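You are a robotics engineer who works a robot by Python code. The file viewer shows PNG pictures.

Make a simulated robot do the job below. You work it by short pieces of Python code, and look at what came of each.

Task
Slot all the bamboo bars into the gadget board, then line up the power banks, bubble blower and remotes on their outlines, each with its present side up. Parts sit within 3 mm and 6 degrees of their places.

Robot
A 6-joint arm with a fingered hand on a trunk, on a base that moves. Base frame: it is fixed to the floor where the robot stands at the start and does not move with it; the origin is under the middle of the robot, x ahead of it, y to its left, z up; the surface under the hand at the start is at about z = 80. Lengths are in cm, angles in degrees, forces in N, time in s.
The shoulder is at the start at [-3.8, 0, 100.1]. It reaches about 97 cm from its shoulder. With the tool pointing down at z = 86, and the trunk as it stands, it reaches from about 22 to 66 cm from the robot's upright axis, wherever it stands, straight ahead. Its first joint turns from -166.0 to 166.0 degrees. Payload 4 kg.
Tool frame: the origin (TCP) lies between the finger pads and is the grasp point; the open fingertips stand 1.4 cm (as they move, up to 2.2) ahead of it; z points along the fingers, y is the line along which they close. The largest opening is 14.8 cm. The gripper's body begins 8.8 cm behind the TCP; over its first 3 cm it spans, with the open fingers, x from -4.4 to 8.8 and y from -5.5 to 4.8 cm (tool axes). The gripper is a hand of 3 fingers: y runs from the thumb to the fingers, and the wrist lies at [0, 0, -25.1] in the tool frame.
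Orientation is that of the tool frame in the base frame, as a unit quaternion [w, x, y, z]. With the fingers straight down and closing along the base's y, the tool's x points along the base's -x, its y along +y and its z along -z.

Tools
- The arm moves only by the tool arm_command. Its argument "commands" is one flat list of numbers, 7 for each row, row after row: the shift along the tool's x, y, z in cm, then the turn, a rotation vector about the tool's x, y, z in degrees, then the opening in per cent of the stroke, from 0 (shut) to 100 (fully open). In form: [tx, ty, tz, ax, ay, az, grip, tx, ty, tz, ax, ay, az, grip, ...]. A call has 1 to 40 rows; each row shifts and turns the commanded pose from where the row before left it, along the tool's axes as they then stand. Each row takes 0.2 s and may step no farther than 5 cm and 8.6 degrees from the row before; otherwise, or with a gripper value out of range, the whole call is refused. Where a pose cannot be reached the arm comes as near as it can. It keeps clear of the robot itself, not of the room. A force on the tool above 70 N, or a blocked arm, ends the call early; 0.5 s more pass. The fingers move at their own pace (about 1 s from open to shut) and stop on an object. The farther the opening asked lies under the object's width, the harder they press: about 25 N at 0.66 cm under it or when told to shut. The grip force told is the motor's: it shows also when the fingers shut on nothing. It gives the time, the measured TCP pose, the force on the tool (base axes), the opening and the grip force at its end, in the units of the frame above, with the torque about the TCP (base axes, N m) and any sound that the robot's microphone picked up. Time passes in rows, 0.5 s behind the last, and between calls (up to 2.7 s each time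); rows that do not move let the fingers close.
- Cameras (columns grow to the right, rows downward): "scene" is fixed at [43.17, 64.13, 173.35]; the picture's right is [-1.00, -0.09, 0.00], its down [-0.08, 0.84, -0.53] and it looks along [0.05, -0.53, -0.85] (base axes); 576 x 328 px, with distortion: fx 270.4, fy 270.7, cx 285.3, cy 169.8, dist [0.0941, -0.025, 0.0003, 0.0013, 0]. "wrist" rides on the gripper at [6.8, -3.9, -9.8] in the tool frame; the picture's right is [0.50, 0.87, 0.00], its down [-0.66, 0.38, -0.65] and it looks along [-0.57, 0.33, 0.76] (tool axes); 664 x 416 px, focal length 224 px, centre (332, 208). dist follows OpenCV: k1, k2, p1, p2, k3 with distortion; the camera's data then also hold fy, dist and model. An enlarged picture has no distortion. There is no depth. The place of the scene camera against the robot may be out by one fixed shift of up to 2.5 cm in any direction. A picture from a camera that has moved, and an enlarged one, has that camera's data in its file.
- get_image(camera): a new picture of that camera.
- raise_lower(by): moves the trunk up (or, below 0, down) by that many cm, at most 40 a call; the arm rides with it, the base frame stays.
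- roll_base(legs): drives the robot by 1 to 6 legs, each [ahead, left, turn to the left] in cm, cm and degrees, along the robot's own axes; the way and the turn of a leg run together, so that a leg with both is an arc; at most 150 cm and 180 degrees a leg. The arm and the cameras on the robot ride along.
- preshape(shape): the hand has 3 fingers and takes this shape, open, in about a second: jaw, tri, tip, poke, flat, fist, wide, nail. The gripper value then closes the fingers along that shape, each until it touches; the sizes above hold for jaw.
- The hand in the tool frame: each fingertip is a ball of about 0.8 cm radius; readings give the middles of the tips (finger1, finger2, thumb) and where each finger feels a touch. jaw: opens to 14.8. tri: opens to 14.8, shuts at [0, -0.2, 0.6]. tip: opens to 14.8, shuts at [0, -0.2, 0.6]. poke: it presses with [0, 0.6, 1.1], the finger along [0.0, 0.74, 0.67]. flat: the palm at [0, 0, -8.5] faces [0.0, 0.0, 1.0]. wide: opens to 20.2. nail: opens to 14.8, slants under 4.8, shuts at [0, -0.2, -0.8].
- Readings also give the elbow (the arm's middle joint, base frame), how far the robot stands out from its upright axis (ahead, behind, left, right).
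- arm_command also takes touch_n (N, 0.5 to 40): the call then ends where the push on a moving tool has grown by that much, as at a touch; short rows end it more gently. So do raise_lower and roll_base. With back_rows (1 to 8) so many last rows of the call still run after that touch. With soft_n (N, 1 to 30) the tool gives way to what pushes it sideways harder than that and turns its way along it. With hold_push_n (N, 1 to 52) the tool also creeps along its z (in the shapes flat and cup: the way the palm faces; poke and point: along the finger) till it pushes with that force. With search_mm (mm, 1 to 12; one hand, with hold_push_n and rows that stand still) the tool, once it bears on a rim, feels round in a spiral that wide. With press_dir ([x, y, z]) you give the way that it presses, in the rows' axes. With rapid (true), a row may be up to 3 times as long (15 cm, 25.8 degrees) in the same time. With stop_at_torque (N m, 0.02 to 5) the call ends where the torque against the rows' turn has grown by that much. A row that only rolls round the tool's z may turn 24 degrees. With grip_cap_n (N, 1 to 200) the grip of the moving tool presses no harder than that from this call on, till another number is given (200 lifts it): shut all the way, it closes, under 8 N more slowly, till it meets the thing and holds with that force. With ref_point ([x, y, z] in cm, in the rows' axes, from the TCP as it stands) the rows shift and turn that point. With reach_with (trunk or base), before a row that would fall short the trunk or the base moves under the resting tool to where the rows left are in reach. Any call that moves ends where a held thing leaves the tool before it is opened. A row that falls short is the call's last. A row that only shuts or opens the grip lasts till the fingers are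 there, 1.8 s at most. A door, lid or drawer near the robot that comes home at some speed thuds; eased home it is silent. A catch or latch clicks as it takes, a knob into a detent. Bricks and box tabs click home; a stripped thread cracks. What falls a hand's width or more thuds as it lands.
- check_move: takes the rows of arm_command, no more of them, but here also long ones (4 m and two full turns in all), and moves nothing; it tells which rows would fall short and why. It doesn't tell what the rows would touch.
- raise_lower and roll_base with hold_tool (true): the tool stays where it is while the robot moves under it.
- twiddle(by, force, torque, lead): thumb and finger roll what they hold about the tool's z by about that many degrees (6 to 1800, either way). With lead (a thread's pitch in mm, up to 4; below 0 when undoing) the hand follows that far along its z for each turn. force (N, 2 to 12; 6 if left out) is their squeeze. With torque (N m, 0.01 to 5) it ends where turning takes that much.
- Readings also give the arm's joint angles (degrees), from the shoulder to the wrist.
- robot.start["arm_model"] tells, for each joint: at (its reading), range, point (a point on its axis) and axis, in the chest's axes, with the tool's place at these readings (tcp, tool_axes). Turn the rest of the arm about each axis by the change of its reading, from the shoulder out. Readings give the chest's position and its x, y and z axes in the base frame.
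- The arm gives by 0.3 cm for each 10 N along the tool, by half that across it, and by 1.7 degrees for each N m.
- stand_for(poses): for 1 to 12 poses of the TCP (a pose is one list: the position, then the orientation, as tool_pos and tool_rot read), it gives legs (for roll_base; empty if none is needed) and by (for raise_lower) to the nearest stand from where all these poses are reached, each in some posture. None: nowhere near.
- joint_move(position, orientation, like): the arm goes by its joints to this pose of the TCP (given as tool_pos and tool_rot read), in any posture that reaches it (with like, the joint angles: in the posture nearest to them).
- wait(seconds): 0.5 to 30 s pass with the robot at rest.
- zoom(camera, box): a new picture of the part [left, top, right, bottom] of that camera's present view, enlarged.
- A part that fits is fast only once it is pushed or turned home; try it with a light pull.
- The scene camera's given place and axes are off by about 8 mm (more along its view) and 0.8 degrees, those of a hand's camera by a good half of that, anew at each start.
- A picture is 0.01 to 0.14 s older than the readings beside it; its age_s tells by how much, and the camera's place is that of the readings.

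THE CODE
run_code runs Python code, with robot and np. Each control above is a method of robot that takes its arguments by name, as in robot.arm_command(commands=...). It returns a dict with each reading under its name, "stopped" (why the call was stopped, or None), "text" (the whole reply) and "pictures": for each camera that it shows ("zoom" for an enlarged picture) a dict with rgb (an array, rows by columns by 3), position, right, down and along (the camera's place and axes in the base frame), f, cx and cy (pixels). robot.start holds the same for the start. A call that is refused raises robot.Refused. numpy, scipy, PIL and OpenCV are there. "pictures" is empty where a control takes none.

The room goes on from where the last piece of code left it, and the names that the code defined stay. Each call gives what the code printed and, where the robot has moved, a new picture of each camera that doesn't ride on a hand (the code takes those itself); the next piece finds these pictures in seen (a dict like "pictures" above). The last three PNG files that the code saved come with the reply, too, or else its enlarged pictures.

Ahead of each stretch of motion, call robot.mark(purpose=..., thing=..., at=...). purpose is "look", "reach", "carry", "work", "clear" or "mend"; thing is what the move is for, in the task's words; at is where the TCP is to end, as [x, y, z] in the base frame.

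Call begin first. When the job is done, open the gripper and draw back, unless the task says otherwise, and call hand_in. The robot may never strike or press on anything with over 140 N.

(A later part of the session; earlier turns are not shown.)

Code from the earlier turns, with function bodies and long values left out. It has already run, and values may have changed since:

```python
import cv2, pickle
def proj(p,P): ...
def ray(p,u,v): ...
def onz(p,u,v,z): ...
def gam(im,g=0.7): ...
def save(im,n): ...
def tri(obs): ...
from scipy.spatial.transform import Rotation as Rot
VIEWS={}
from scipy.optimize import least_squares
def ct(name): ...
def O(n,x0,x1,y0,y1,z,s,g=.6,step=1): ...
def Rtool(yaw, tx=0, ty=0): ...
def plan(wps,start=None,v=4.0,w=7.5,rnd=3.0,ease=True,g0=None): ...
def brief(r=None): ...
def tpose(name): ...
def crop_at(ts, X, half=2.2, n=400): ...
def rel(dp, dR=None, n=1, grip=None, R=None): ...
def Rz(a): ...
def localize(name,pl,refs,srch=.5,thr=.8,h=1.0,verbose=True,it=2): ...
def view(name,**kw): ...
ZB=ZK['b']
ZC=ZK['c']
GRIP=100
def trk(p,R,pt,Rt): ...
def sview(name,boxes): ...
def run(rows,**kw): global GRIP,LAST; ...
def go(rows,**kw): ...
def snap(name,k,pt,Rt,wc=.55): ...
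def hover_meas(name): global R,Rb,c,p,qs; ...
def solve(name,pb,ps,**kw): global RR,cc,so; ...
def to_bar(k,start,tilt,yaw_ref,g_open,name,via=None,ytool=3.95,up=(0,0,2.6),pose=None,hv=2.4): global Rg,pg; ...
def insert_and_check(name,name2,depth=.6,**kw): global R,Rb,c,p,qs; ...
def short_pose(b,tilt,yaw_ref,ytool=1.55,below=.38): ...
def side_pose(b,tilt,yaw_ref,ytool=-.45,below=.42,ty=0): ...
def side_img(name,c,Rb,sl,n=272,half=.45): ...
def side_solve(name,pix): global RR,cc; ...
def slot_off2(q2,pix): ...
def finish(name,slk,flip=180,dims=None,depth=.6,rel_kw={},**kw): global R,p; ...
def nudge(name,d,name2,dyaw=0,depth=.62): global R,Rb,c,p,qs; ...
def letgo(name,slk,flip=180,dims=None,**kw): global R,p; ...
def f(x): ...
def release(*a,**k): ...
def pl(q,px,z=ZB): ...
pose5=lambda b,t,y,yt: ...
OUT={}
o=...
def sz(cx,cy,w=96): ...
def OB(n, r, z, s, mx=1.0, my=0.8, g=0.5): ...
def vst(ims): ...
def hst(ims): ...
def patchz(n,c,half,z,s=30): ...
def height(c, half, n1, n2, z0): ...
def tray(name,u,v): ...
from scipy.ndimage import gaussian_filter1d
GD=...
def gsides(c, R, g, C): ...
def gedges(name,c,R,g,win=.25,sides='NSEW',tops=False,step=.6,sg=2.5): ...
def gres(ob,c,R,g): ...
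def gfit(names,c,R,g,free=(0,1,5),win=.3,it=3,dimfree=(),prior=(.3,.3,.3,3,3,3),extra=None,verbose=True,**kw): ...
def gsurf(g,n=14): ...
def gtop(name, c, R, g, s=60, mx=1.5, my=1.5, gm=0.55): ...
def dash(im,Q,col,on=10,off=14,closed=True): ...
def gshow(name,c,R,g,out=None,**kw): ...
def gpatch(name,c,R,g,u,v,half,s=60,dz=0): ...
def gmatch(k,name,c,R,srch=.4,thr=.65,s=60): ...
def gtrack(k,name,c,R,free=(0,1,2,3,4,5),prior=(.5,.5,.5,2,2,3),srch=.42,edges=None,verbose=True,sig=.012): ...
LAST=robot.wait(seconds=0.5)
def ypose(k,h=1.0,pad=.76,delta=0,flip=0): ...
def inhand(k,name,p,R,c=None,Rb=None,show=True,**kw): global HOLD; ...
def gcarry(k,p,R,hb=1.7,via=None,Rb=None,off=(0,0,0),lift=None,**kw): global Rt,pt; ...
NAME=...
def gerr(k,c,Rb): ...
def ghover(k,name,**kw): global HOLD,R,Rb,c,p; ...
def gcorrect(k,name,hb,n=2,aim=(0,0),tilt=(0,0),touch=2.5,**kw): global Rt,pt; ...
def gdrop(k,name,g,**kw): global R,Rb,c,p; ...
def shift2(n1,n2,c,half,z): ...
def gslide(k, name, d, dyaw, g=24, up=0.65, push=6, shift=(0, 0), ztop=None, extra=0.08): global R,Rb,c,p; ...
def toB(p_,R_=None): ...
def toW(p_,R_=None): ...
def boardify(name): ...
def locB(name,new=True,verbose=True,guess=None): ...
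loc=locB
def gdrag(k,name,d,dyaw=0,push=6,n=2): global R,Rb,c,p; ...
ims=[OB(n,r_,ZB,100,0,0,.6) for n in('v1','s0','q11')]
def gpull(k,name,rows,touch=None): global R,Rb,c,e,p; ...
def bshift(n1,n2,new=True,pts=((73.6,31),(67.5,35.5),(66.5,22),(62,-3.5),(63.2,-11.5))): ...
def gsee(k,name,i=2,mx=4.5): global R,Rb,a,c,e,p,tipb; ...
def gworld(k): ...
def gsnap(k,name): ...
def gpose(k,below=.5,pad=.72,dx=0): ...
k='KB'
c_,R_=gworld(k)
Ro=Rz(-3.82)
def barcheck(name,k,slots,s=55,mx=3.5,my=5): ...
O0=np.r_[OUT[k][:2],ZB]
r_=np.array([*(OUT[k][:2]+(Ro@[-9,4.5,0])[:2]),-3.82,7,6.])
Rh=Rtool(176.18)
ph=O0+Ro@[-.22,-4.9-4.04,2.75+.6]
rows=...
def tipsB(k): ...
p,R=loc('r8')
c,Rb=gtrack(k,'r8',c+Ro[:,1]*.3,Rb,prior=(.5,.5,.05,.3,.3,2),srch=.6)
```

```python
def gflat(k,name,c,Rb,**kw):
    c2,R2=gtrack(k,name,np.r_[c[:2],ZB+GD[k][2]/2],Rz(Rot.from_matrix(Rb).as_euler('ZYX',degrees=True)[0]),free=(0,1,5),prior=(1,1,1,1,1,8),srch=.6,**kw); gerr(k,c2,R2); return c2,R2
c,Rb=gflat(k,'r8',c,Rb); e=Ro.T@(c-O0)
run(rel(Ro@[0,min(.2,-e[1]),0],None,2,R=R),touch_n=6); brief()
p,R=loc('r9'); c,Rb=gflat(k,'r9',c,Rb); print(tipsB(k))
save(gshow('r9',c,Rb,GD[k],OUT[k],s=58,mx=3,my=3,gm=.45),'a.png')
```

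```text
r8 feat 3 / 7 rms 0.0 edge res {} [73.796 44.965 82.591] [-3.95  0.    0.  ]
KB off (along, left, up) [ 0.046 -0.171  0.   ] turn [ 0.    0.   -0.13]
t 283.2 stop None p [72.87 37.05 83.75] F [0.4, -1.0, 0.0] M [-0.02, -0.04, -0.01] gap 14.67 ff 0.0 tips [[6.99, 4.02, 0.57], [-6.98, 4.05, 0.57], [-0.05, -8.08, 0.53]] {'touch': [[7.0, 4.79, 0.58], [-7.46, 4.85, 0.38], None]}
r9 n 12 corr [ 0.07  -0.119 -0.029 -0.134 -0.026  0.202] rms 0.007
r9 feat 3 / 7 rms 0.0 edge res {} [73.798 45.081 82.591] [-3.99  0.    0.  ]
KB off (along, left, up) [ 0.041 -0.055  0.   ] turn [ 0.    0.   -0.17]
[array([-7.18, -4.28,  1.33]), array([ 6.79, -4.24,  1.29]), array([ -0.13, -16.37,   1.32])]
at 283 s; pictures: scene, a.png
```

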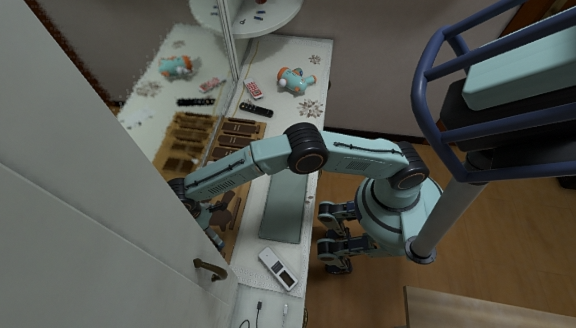

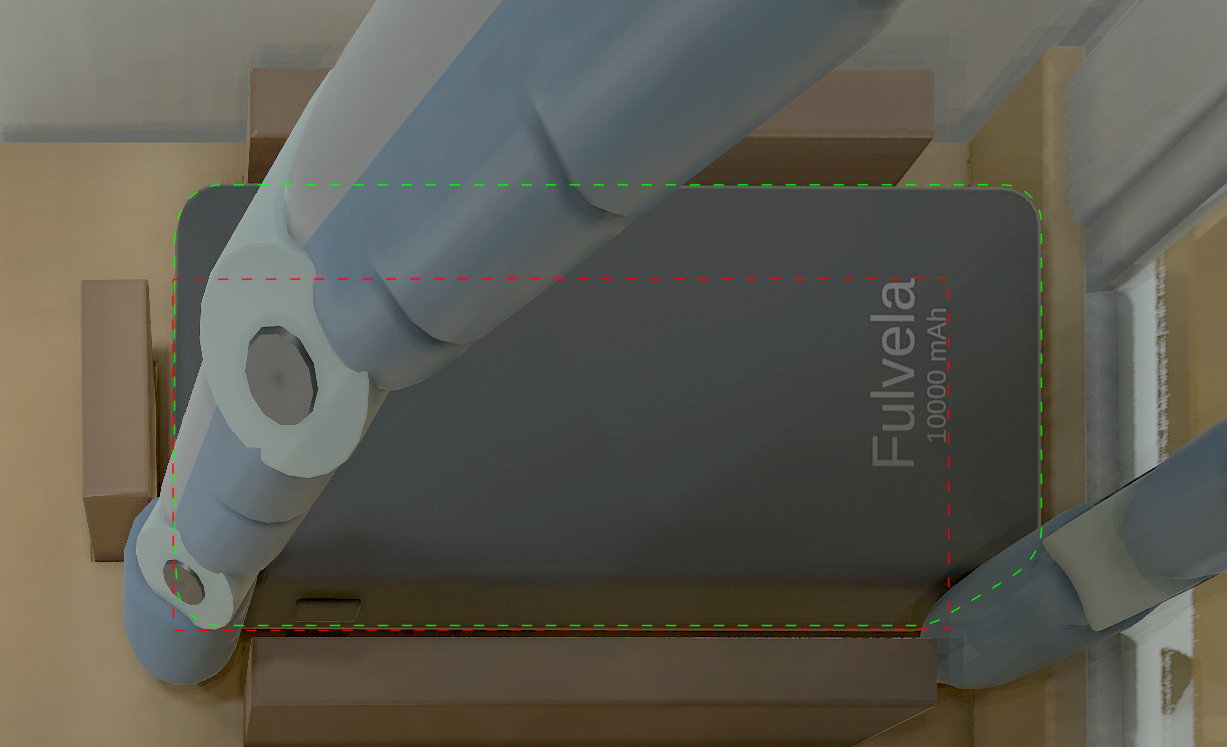

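```python
sview('s15',[sz(296,80),sz(255,100),sz(250,25),sz(215,25),sz(235,70),sz(285,25)])
X0=np.array([48,-42,84.])
ims=[]
for n in('s15','q1','r1','q5','v0','r2'):
    try:
        q=crop_at(ct(n),X0,half=11,n=640 if n=='s15' else 440); ims.append(gam(q['rgb'],.7))
    except Exception as ex: print(n,ex)
save(cv2.resize(gam(crop_at(ct('s15'),X0,half=11,n=900)['rgb'],.8),None,fx=1,fy=1),'a.png')
save(vst([hst(ims[1:4]),hst(ims[4:])]),'b.png')
save(gam(seen['scene']['rgb'],.8).repeat(2,0).repeat(2,1),'c.png')
```

```text
Traceback (most recent call last):
  File "code174", line 1, in <module>
    sview('s15',[sz(296,80),sz(255,100),sz(250,25),sz(215,25),sz(235,70),sz(285,25)])
    ~~~~~^^^^^^^^^^^^^^^^^^^^^^^^^^^^^^^^^^^^^^^^^^^^^^^^^^^^^^^^^^^^^^^^^^^^^^^^^^^^
  File "code61", line 2, in sview
    def sview(name,boxes): VIEWS[name]=dict(full=S,tiles=[szoom(b) for b in boxes],r=LAST)
                                                          ~~~~~^^^
  File "code2", line 42, in szoom
    def szoom(box): return robot.zoom(camera='scene',box=list(box))['pictures']['zoom']
                           ~~~~~~~~~~^^^^^^^^^^^^^^^^^^^^^^^^^^^^^^
Refused: -2.333333333333332 is not a number from 0 to 328
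at 283 s; pictures: 5091_zoom.png, 5092_zoom.png
```

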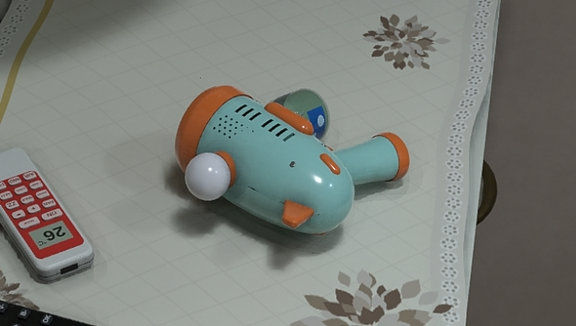

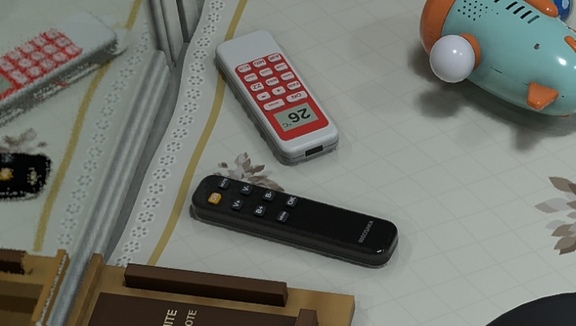

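```python
sview('s15',[sz(296,80),sz(255,100),sz(260,28),sz(215,28),sz(235,70),sz(300,35)])
X0=np.array([48,-42,84.])
ims=[]
for n in('q1','r1','q5','v0','r2','p1'):
    try:
        q=crop_at(ct(n),X0,half=12,n=440); ims.append(gam(q['rgb'],.7))
    except Exception as ex: print(n,ex)
save(gam(crop_at(ct('s15'),X0,half=11,n=900)['rgb'],.8),'a.png')
save(vst([hst(ims[:3]),hst(ims[3:])]),'b.png')
save(hst([gam(t['rgb'],.8) for t in VIEWS['s15']['tiles'][3:1:-1]]),'c.png')
```

```text
at 283 s; pictures: a.png, b.png, c.png
```

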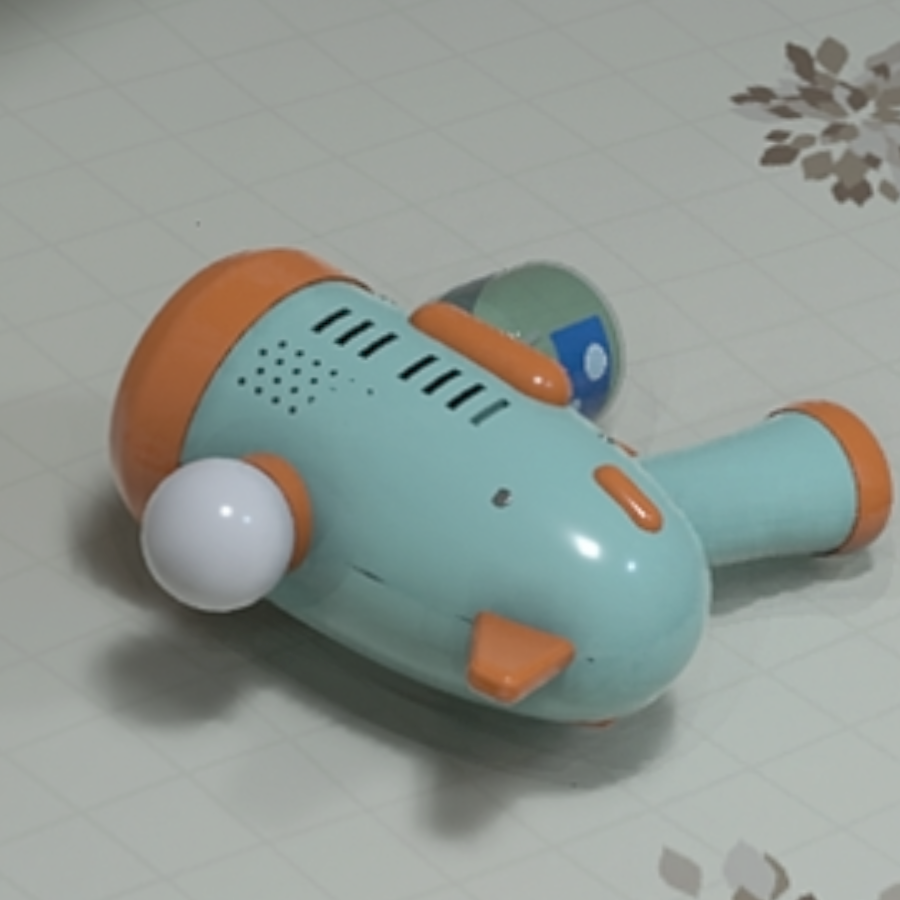

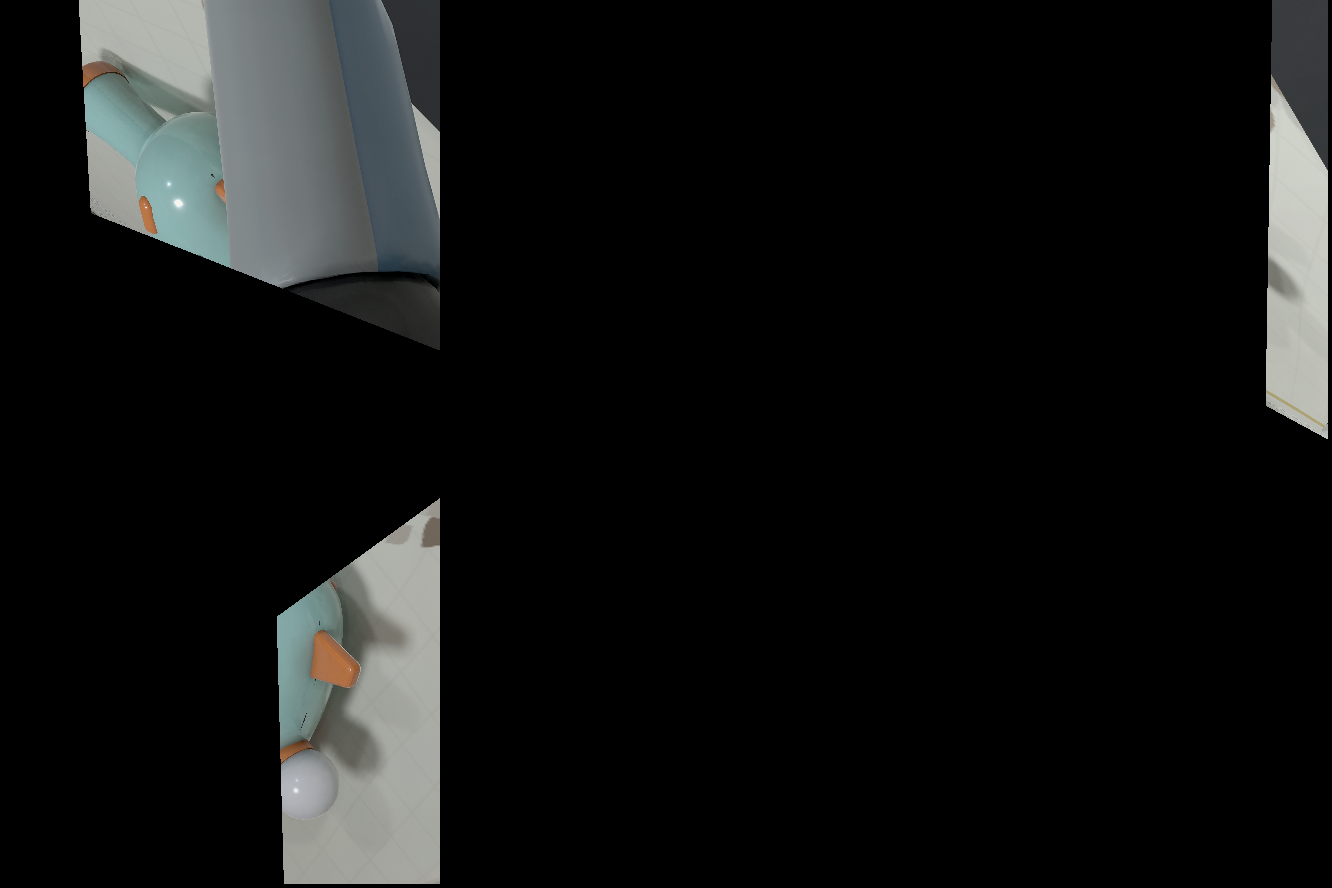

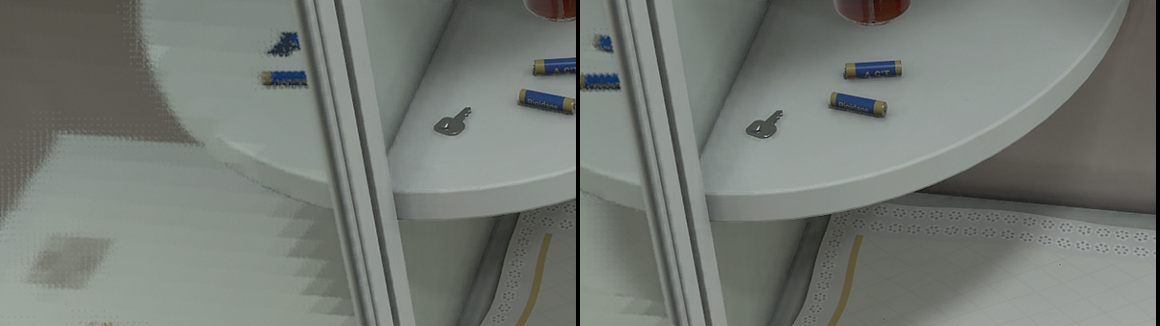

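```python
T=ct('s15'); mn=Ro[:,0].copy(); m0=np.r_[OUT['WB'][:2],0]+mn*7.92
def mirr(t):
    q=dict(t); H=np.eye(3)-2*np.outer(mn,mn); q['position']=m0+H@(t['position']-m0)
    for a in('right','down','along'): q[a]=H@t[a]
    return q
print('battery',tri([(T[2],305,108),(mirr(T[3]),262,78)]))
print('yellow key',tri([(T[1],215,198),(mirr(T[1]),28,166)]))
X,_=tri([(T[2],305,108),(mirr(T[3]),262,78)]); zs=X[2]-.6
for u,v in((128,195),(200,190),(280,172),(360,143),(440,100),(500,55),(535,10)): print(onz(T[2],u,v,zs).round(1))
q1_=crop_at(ct('s15'),X0,half=11,n=900); q2_=crop_at(ct('v0'),X0,half=12,n=440)
print('ball',tri([(q1_,217.5,534),(q2_,304,784-444)]),'fin tip',tri([(q1_,492,688),(q2_,356,677-444)]))
save(gam(VIEWS['o5']['full']['rgb'],.7).repeat(2,0).repeat(2,1),'a.png')
```

```text
battery (array([ 64.07879958, -57.42703757, 102.43370645]), [np.float64(0.04828598947535355), np.float64(0.04828598947540323)])
yellow key (array([ 70.85600724, -25.23876727,  80.41815195]), [np.float64(0.3893843791907118), np.float64(0.3893843791907264)])
[ 75.7 -46.  101.8]
[ 70.6 -47.2 101.8]
[ 65.  -50.  101.8]
[ 59.5 -54.3 101.8]
[ 54.  -60.6 101.8]
[ 49.8 -67.5 101.8]
[ 47.4 -74.5 101.8]
ball (array([ 53.06811222, -35.78022075,  86.13399597]), [np.float64(0.022113267266926327), np.float64(0.02211326726690227)]) fin tip (array([ 46.30131319, -30.93933349,  86.2381724 ]), [np.float64(0.012129762705024548), np.float64(0.012129762704995158)])
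at 283 s; pictures: a.png
```

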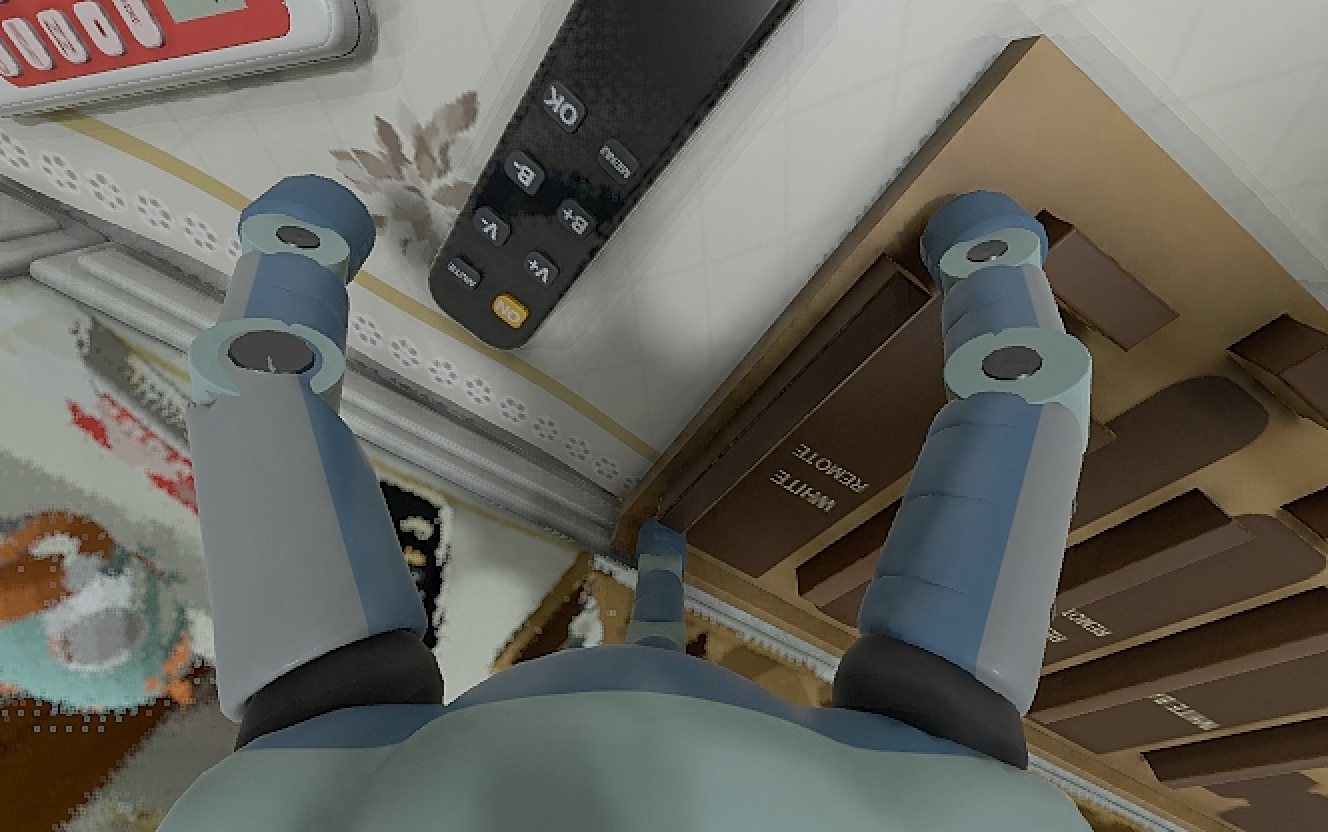

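```python
OUT['BL']=np.array([72.8,30.95,-3.82,16.,18.])
im=OB('v1',np.array([72.8,30.95,-3.82,16,22.]),ZB,50,1,0,.6)
save(im,'a.png')
s=50; L,W=9,11
gimg=cv2.GaussianBlur(im[:,:,0].astype(np.float32),(0,0),1.0)
print(gimg[550,300],gimg[300,400],gimg[900,450])
```

```text
78.26315 128.99516 126.89245
at 283 s; pictures: a.png
```

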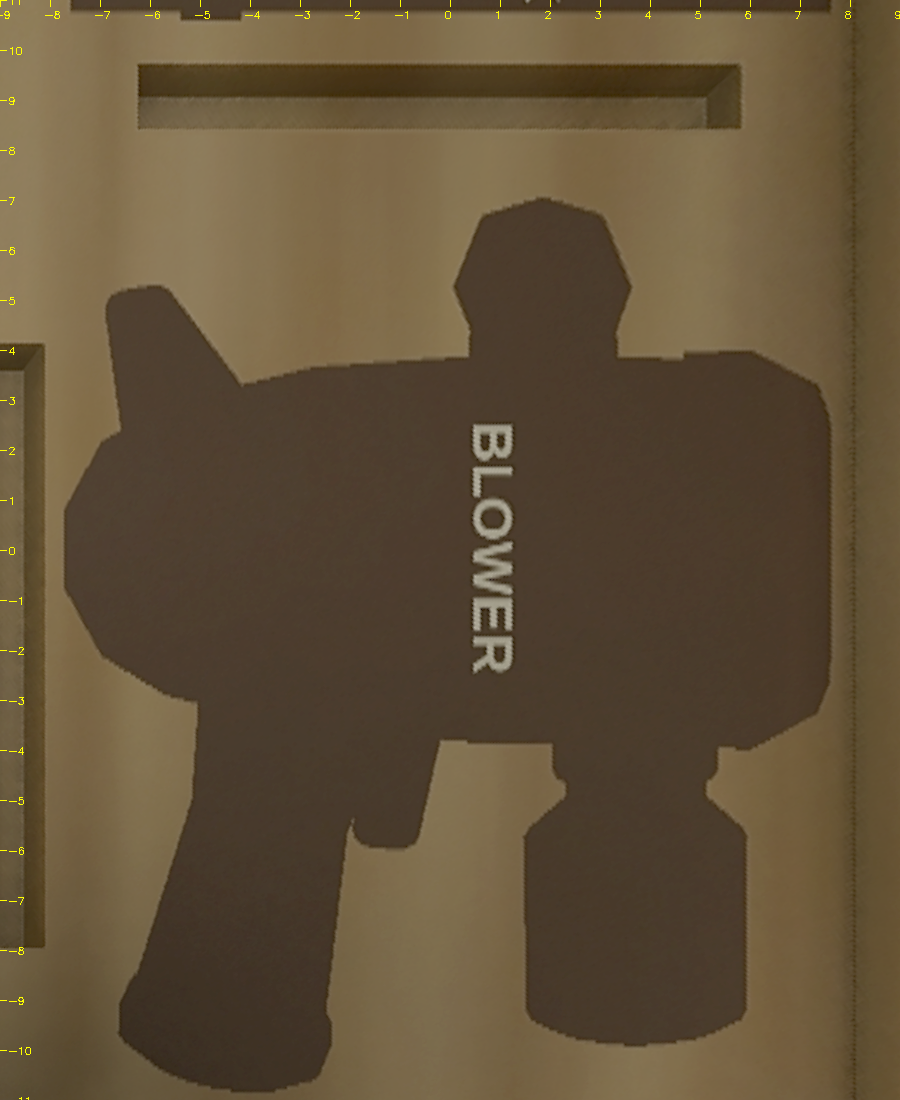

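```python
BLP=np.array([48.48,-38.98,-35.6]); ZA=84.85
def blpose(P,z,rot,g_r=None,tx=.95,ty=-4.45,rt=5.9):
    # hand turned by rot about the thumb's contact point (blower axes)
    Rl=Rz(P[2]); Rh=Rtool(P[2]+180+rot); return np.r_[P[:2],z]+Rl@[tx,ty,0]-Rh@[0,-rt,.6],Rh
ph,Rh=blpose(BLP,90.9,-5,rt=6.2); pg,Rg=blpose(BLP,ZA-.1,-1); print(ph,pg)
p,R=toW(p,R); db=np.array([2.5,-9,0])
robot.mark(purpose='reach',thing=NAME['BL'],at=pg.round(1).tolist())
rows,D=plan([(p+Ro@[0,-.35,.15],R,GRIP,.5),(p+Ro@[0,-.5,2],R,GRIP,.9),(p+[-2,-2.5,5],R,GRIP,2),(ph-db+[2,12,0],Rz(6)@Rh,61),(ph-db,Rh,60.5,2)],start=(p,R),rnd=1.2,v=4.5)
print(len(rows)); go(rows); brief()
LAST=robot.roll_base(legs=[[2.5,-9,0]]); print(LAST['text'])
view('t1'); p,R=tpose('t1'); trk(p,R,ph,Rh)
save(gam(VIEWS['t1']['full']['rgb'],.8).repeat(2,0).repeat(2,1),'a.png')
```

```text
[ 50.69679865 -38.4438331   91.5       ] [ 50.17972527 -38.4146921   85.35      ]
25
t 288.8 stop None p [ 48.11 -29.34  91.55] F [0.4, -0.5, 0.5] M [-0.01, -0.02, -0.01] gap 12.35 ff 0.1 tips [[5.92, 3.46, 0.64], [-5.99, 3.58, 0.66], [-0.05, -6.91, 0.6]] {}
time_s: 290.5
tool_pos: [50.44, -38.46, 91.47]
tool_rot: [-0.001, 0.345, 0.939, -0.002]
contact_force: [0.3, 0.2, 0.4]
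moment: [0.0, -0.01, -0.01]
finger_gap: 12.35
finger_force: 0.1
shape: wide
fingertips: [[5.92, 3.46, 0.64], [-5.99, 3.58, 0.66], [-0.05, -6.91, 0.6]]
joint angles: [53.0, 31.3, 0.0, 75.4, 9.5, 66.7, -105.8]
elbow: [31.87, -11.05, 126.85]
trunk travel left (down, up): [-15.0, 16.7]
robot x, y, heading: [15.91, 7.02, -0.0]
stands out: [42.8, 31.6, 35.6, 52.5]
chest position: [9.37, 7.1, 100.73]
chest axes: [[0.9806, 0.0009, -0.1961], [-0.0009, 1.0, 0.0002], [0.1961, 0.0, 0.9806]]
track [-0.238  0.242  0.013] [-0.12  0.3   0.21]
at 290 s; pictures: scene, a.png
```

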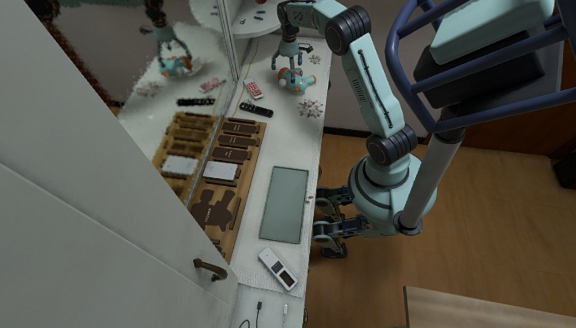

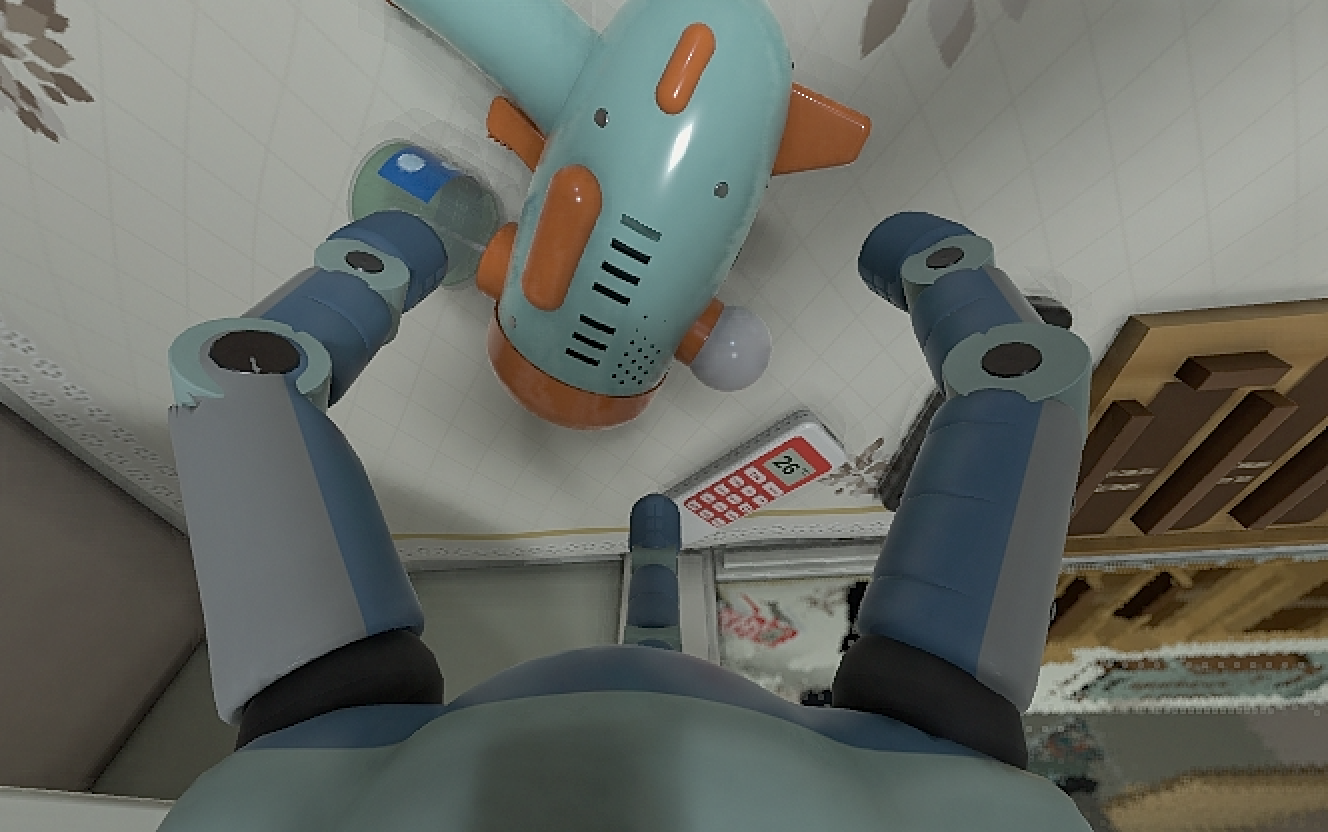

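```python
save(hst([O(n,28,78,-72,-20,ZC,13,step=4) for n in('t1','s15')]),'a.png')
```

```text
at 290 s; pictures: a.png
```

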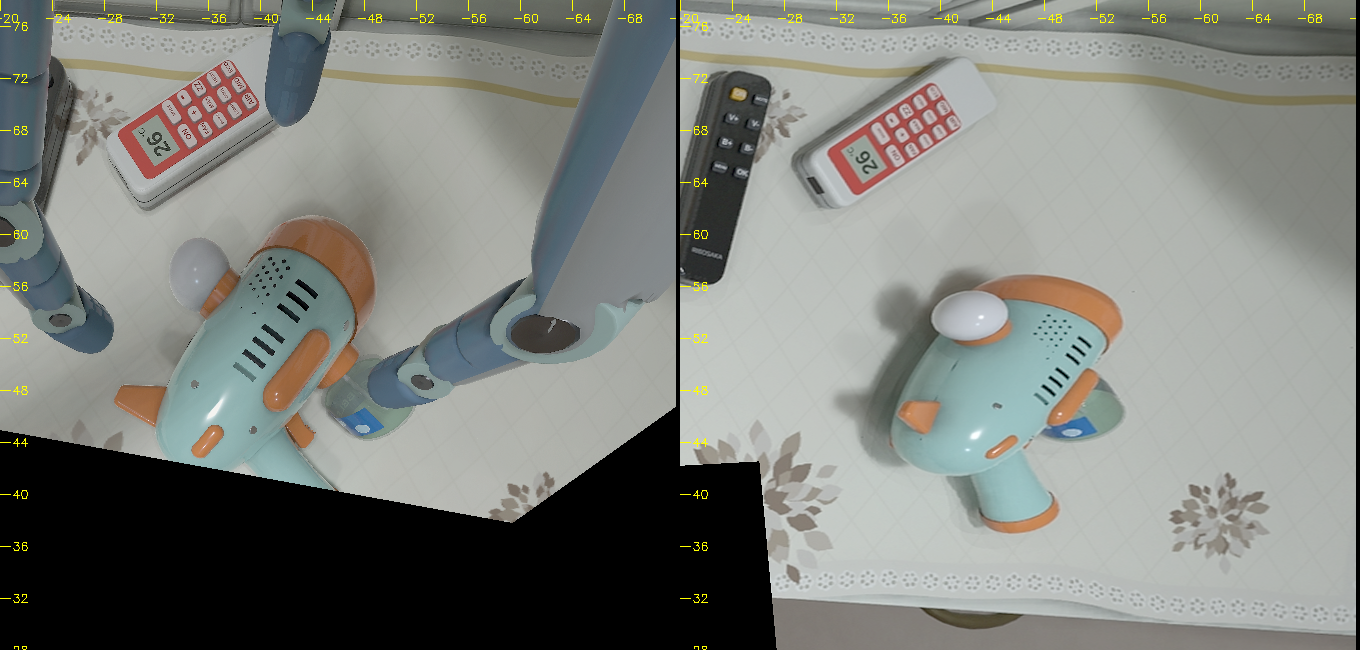

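```python
pts=[[69.5,-26.5,ZC],[67.5,-26.6,ZC],[70,-27.8,ZC],[40.3,-60.5,ZC],[39.6,-59.3,ZC],[44.8,-27.6,ZC],[45,-26,ZC],[65.2,-32.5,ZC+1.64],[74.3,-50,ZC],[74.7,-34,ZC],[73,-60,ZC]]
localize('t1',pts,['s15','s0'],srch=.6,thr=.7,h=.9)
p,R=tpose('t1'); trk(p,R,ph,Rh)
def blview(n,P,z,s=50,box=(-9,9,-11,8),gm=.7):
    r_=np.array([*(P[:2]+Rz(P[2])[:2,:2]@[(box[0]+box[1])/2,(box[2]+box[3])/2]),P[2],box[1]-box[0],box[3]-box[2]]); return OB(n,r_,z,s,0,0,gm)
qa=crop_at(ct('t1'),np.array([48.5,-39,87.]),half=9,n=1000); qb=crop_at(ct('s15'),np.array([48.5,-39,86.]),half=10,n=1000)
save(gam(qa['rgb'],.75),'a.png'); save(gam(qb['rgb'],.75),'b.png')
```

```text
t1 n 6 corr [-0.103 -0.058  0.077  0.005 -0.064  0.06 ] rms 0.009
track [-0.328  0.193  0.098] [-0.12  0.23  0.27]
at 290 s; pictures: a.png, b.png
```

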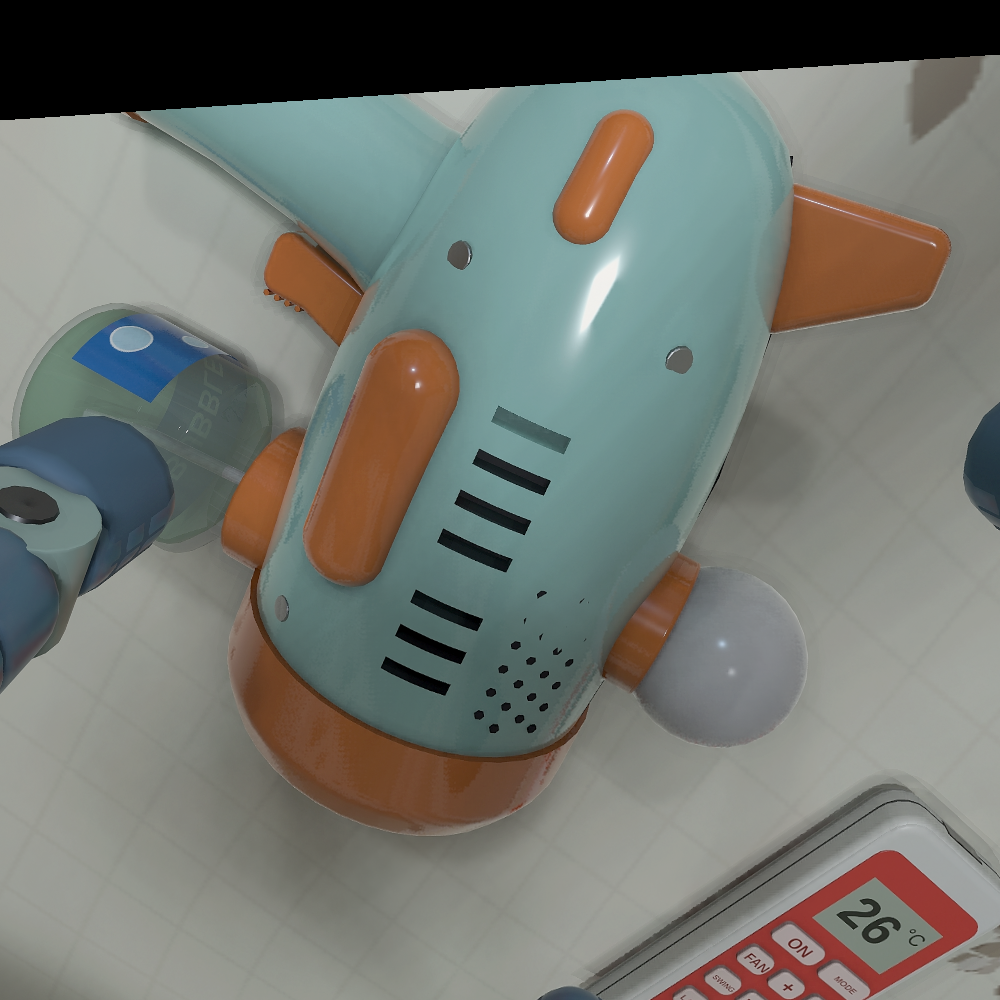

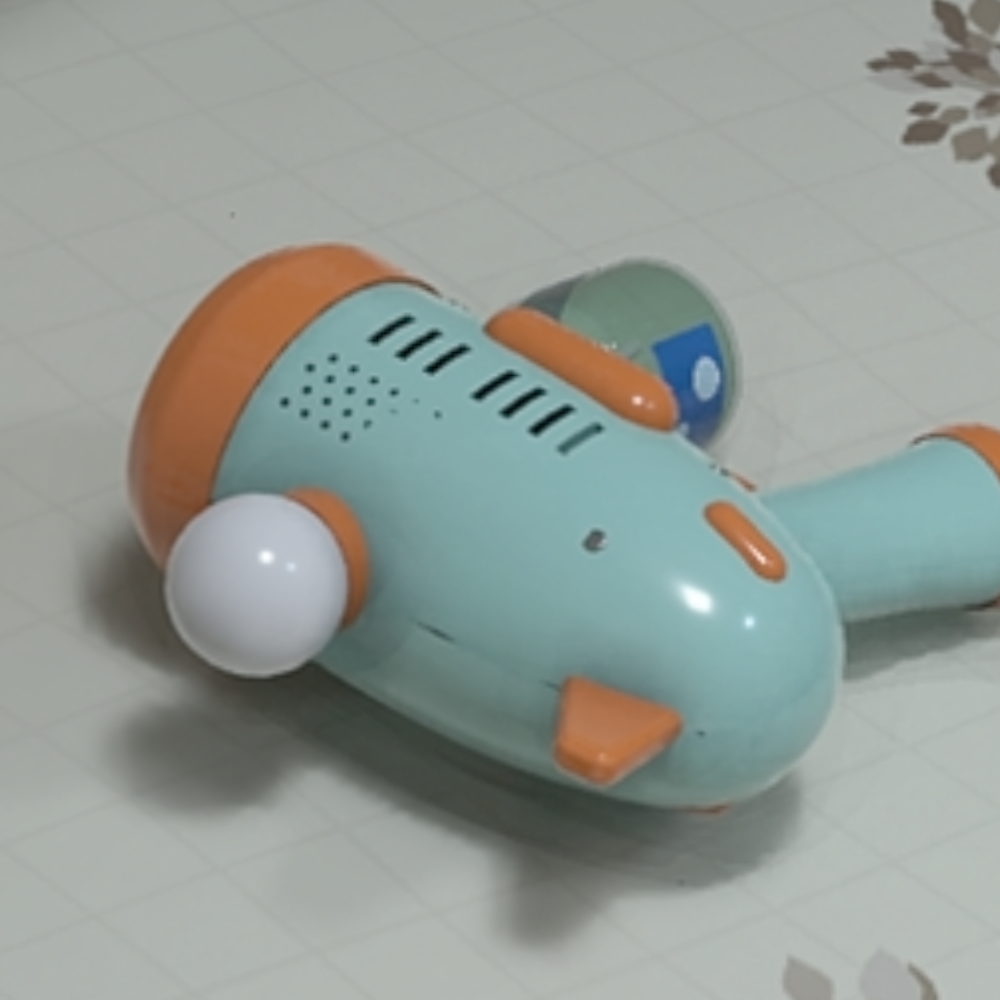

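```python
pairs=dict(ball=((716,656),(256,584.5)),sc1=((679,359),(595,541)),v1=((531,430),(581,437)),v2=((512,472),(552,421)),v3=((493,512),(522,402)),v4=((475,550),(493,385)),v5=((446,610),(448,359)),v6=((430,644),(419,344)),v7=((415,677),(391,330)),h0=((542,594),(437,414)),h1=((479,715),(333,358)),h2=((494,728),(310,368)),h3=((531,728),(285,402)),h4=((569,662),(345,436)),lab=((131,339),(706,378)),sc2=((459,255),(720,469)))
BX={}
for n,(a_,b_) in pairs.items():
    X,r=tri([(qa,a_[0]+.5,a_[1]+.5),(qb,b_[0]+.5,b_[1]+.5)]); BX[n]=X; print(n,X.round(2),round(r[0]*2,3))
ringA=[(257,572),(255,595),(265,630),(290,670),(330,704),(380,732),(440,752),(500,759),(545,750),(575,730)]
ringB=[(212,495),(222,450),(248,395),(285,342),(325,305),(365,285),(400,280),(430,290)]
# refine silhouette picks to the nearest colour edge
def refine(q,pts,cen,w=7):
    I=cv2.GaussianBlur(q['rgb'].astype(np.float32),(0,0),1.2); out=[]
    for u,v in pts:
        d=np.array([u,v],float)-cen(u,v); d/=np.linalg.norm(d); t=np.arange(-w,w+.01,.25); P=np.array([u,v])+t[:,None]*d
        V=cv2.remap(I,P[None,:,0].astype(np.float32),P[None,:,1].astype(np.float32),cv2.INTER_LINEAR)[0]; y=np.log(V[:,1]+8)-np.log(V[:,0]+8)
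        out.append(P[np.argmax(np.abs(gaussian_filter1d(y,3,order=1)))])
    return out
def axis_foot(a_,b_):
    a_,b_=np.array(a_,float),np.array(b_,float)
    return lambda u,v:a_+(b_-a_)*np.clip((np.array([u,v])-a_)@(b_-a_)/((b_-a_)@(b_-a_)),0,1)
silA=refine(qa,[(480,112),(497,92),(330,365),(315,402),(745,80),(770,115),(787,155),(758,378),(745,412),(731,447),(708,502),(697,526),(598,692)],axis_foot((620,200),(425,640)))
silB=refine(qb,[(325,665),(360,688),(400,712),(440,735),(480,755),(520,772),(640,803),(760,790),(790,770),(820,735),(838,690),(843,650),(470,315),(695,447)],axis_foot((680,640),(320,440)))
rays_s=[(qa['position'],ray(qa,u+.5,v+.5)) for u,v in silA]+[(qb['position'],ray(qb,u+.5,v+.5)) for u,v in silB]
rays_r=[(qa['position'],ray(qa,u+.5,v+.5)) for u,v in ringA]+[(qb['position'],ray(qb,u+.5,v+.5)) for u,v in ringB]
from scipy.interpolate import PchipInterpolator
def frame(x): return x[:3],Rot.from_euler('ZY',x[3:5],degrees=True).as_matrix()
def fres(x):
    o,R_=frame(x); ax=R_[:,0]; xs=np.linspace(x[10],5,120); Rr=PchipInterpolator([x[10],-2.3,1,5],[x[6],x[7],x[8],x[9]])(xs); P=o+xs[:,None]*ax
    r=[(np.linalg.norm(np.cross(P-C,d),axis=1)-Rr).min() for C,d in rays_s]
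    cr=o+4.7*ax
    r+=[np.linalg.norm(C+d*((cr-C)@ax)/(d@ax)-cr)-x[5] for C,d in rays_r]
    return np.r_[np.array(r)/.03,(x[10]+4.6)/.5]
s_=least_squares(fres,np.r_[48.48,-38.98,84.85,-35.6,0,3.9,3.1,3.65,3.85,3.85,-4.6],loss='soft_l1'); print(s_.x.round(3)); print((fres(s_.x)*.03).round(2))
o,R_=frame(s_.x); Rzb=Rz(s_.x[3])
for n,X in BX.items(): print(n,(Rzb.T@(X-o)).round(2),round(np.linalg.norm((R_.T@(X-o))[1:]),2))
print('fin tip',(Rzb.T@(np.array([46.30,-30.94,86.24])-o)).round(2))
```

```text
ball [ 53.04 -35.67  86.17] 0.026
sc1 [ 46.41 -35.54  87.98] 0.04
v1 [ 46.87 -37.99  88.56] 0.031
v2 [ 47.48 -38.44  88.56] 0.011
v3 [ 48.09 -38.9   88.61] 0.048
v4 [ 48.7  -39.35  88.62] 0.06
v5 [ 49.67 -40.1   88.61] 0.012
v6 [ 50.29 -40.56  88.58] 0.015
v7 [ 50.9  -41.    88.55] 0.011
h0 [ 49.75 -38.45  88.52] 0.027
h1 [ 51.97 -40.11  88.44] 0.002
h2 [ 52.41 -39.95  88.28] 0.001
h3 [ 52.85 -39.37  87.84] 0.0
h4 [ 51.55 -38.37  87.87] 0.029
lab [ 44.65 -46.38  83.57] 0.002
sc2 [ 44.13 -38.57  87.52] 0.001
Traceback (most recent call last):
  File "code181", line 30, in <module>
    s_=least_squares(fres,np.r_[48.48,-38.98,84.85,-35.6,0,3.9,3.1,3.65,3.85,3.85,-4.6],loss='soft_l1'); print(s_.x.round(3)); print((fres(s_.x)*.03).round(2))
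  File "code181", line 25, in fres
    o,R_=frame(x); ax=R_[:,0]; xs=np.linspace(x[10],5,120); Rr=PchipInterpolator([x[10],-2.3,1,5],[x[6],x[7],x[8],x[9]])(xs); P=o+xs[:,None]*ax
                                                               ~~~~~~~~~~~~~~~~~^^^^^^^^^^^^^^^^^^^^^^^^^^^^^^^^^^^^^^^^
ValueError: `x` must be strictly increasing sequence.
at 290 s; pictures: none, as the robot has not moved
```

```python
def fres(x):
    o,R_=frame(x); ax=R_[:,0]; xs=np.linspace(-4.9,5,120); Rr=PchipInterpolator([-4.9,-2.3,1,5],[x[6],x[7],x[8],x[9]])(xs); P=o+xs[:,None]*ax
    r=[(np.linalg.norm(np.cross(P-C,d),axis=1)-Rr).min() for C,d in rays_s]
    cr=o+4.7*ax
    r+=[np.linalg.norm(C+d*((cr-C)@ax)/(d@ax)-cr)-x[5] for C,d in rays_r]
    return np.r_[np.array(r)/.03,(x[5:10]-[3.87,2.85,3.65,3.85,3.85])/.15]
s_=least_squares(fres,np.r_[48.48,-38.98,84.85,-35.6,0,3.9,2.85,3.65,3.85,3.85],loss='soft_l1'); print(s_.x.round(3)); print((fres(s_.x)*.03).round(2))
o,R_=frame(s_.x); Rzb=Rz(s_.x[3])
for n,X in BX.items(): print(n,(Rzb.T@(X-o)).round(2),round(np.linalg.norm((R_.T@(X-o))[1:]),2))
print('fin tip',(Rzb.T@(np.array([46.30,-30.94,86.24])-o)).round(2))
```

```text
[ 48.342 -38.85   84.734 -37.196   0.912   3.891   2.91    3.665   3.922
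   3.783]
[ 0.14  0.15  0.03 -0.02  0.03  0.02  0.05 -0.04 -0.02  0.   -0.01 -0.02
  0.   -0.02  0.01  0.02  0.    0.02  0.04  0.1  -0.11 -0.09 -0.03 -0.04
 -0.02 -0.   -0.05 -0.01 -0.03 -0.04  0.02  0.   -0.02 -0.04 -0.02 -0.01
  0.03 -0.15 -0.03  0.01  0.08  0.09  0.04  0.02  0.02  0.    0.01  0.
  0.01 -0.01]
ball [1.82 5.37 1.44] 5.57
sc1 [-3.54  1.47  3.25] 3.51
v1 [-1.7  -0.2   3.83] 3.81
v2 [-0.94 -0.19  3.83] 3.82
v3 [-0.17 -0.19  3.87] 3.87
v4 [ 0.58 -0.18  3.88] 3.9
v5 [ 1.82 -0.2   3.88] 3.91
v6 [ 2.58 -0.19  3.85] 3.89
v7 [ 3.34 -0.17  3.81] 3.87
h0 [0.88 1.17 3.79] 3.98
h1 [3.65 1.19 3.71] 3.95
h2 [3.91 1.58 3.54] 3.94
h3 [3.91 2.31 3.1 ] 3.92
h4 [2.27 2.32 3.14] 3.94
lab [ 1.61 -8.23 -1.17] 8.31
sc2 [-3.53 -2.32  2.79] 3.59
fin tip [-6.41  5.07  1.51]
at 290 s; pictures: none, as the robot has not moved
```

```python
BO=o+Rzb@[-.025,.04,0]; BR=Rzb.copy(); BLP=np.r_[BO[:2],s_.x[3]]; ZA=BO[2]
BMK={n:BR.T@(X-BO) for n,X in BX.items()}
im=OB('v1',np.array([72.8,30.95,-3.82,16,22.]),ZB,50,1,1,.6); gi=cv2.GaussianBlur(im[:,:,0].astype(np.float32),(0,0),1.0)
mask=(gi<cv2.GaussianBlur(cv2.dilate(gi,np.ones((15,15))),(0,0),3)*.5+39).astype(np.uint8)|(gi<90); mask=cv2.morphologyEx(mask.astype(np.uint8),cv2.MORPH_OPEN,np.ones((5,5)))
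nl,lab=cv2.connectedComponents(mask); m=(lab==lab[600,300]).astype(np.uint8); cs,_=cv2.findContours(m,cv2.RETR_EXTERNAL,cv2.CHAIN_APPROX_NONE); cs=max(cs,key=len)[:,0].astype(float)
BLC=np.c_[(cs[:,0]+.5)/50-9,12-(cs[:,1]+.5)/50][::3]; print(BLC.min(0),BLC.max(0))
def blshow(n,O_,R_,half=11,N=900,cen=(0,-1.5,1),outline=False,gm=.7):
    q=crop_at(ct(n),O_+R_@np.array(cen),half=half,n=N); im=gam(q['rgb'],gm).copy()
    P=O_+np.c_[BLC,BLC[:,1]*np.tan(np.radians(15))-BLC[:,0]*.016]@R_.T; dash(im,proj(q,P)[0]-.5,(0,255,0),6,6)
    for X in BMK.values(): u,v=proj(q,O_+R_@X)[0]-.5; cv2.drawMarker(im,(int(round(u)),int(round(v))),(255,0,255),cv2.MARKER_CROSS,7)
    if outline: dash(im,proj(q,np.r_[OUT['BL'][:2],ZB]+np.c_[BLC,0*BLC[:,0]]@Ro.T)[0]-.5,(255,0,0),5,10)
    return im
save(blshow('t1',BO,BR),'a.png'); save(blshow('s15',BO,BR),'b.png')
```

```text
[ -7.71 -10.85] [7.63 7.03]
at 290 s; pictures: a.png, b.png
```

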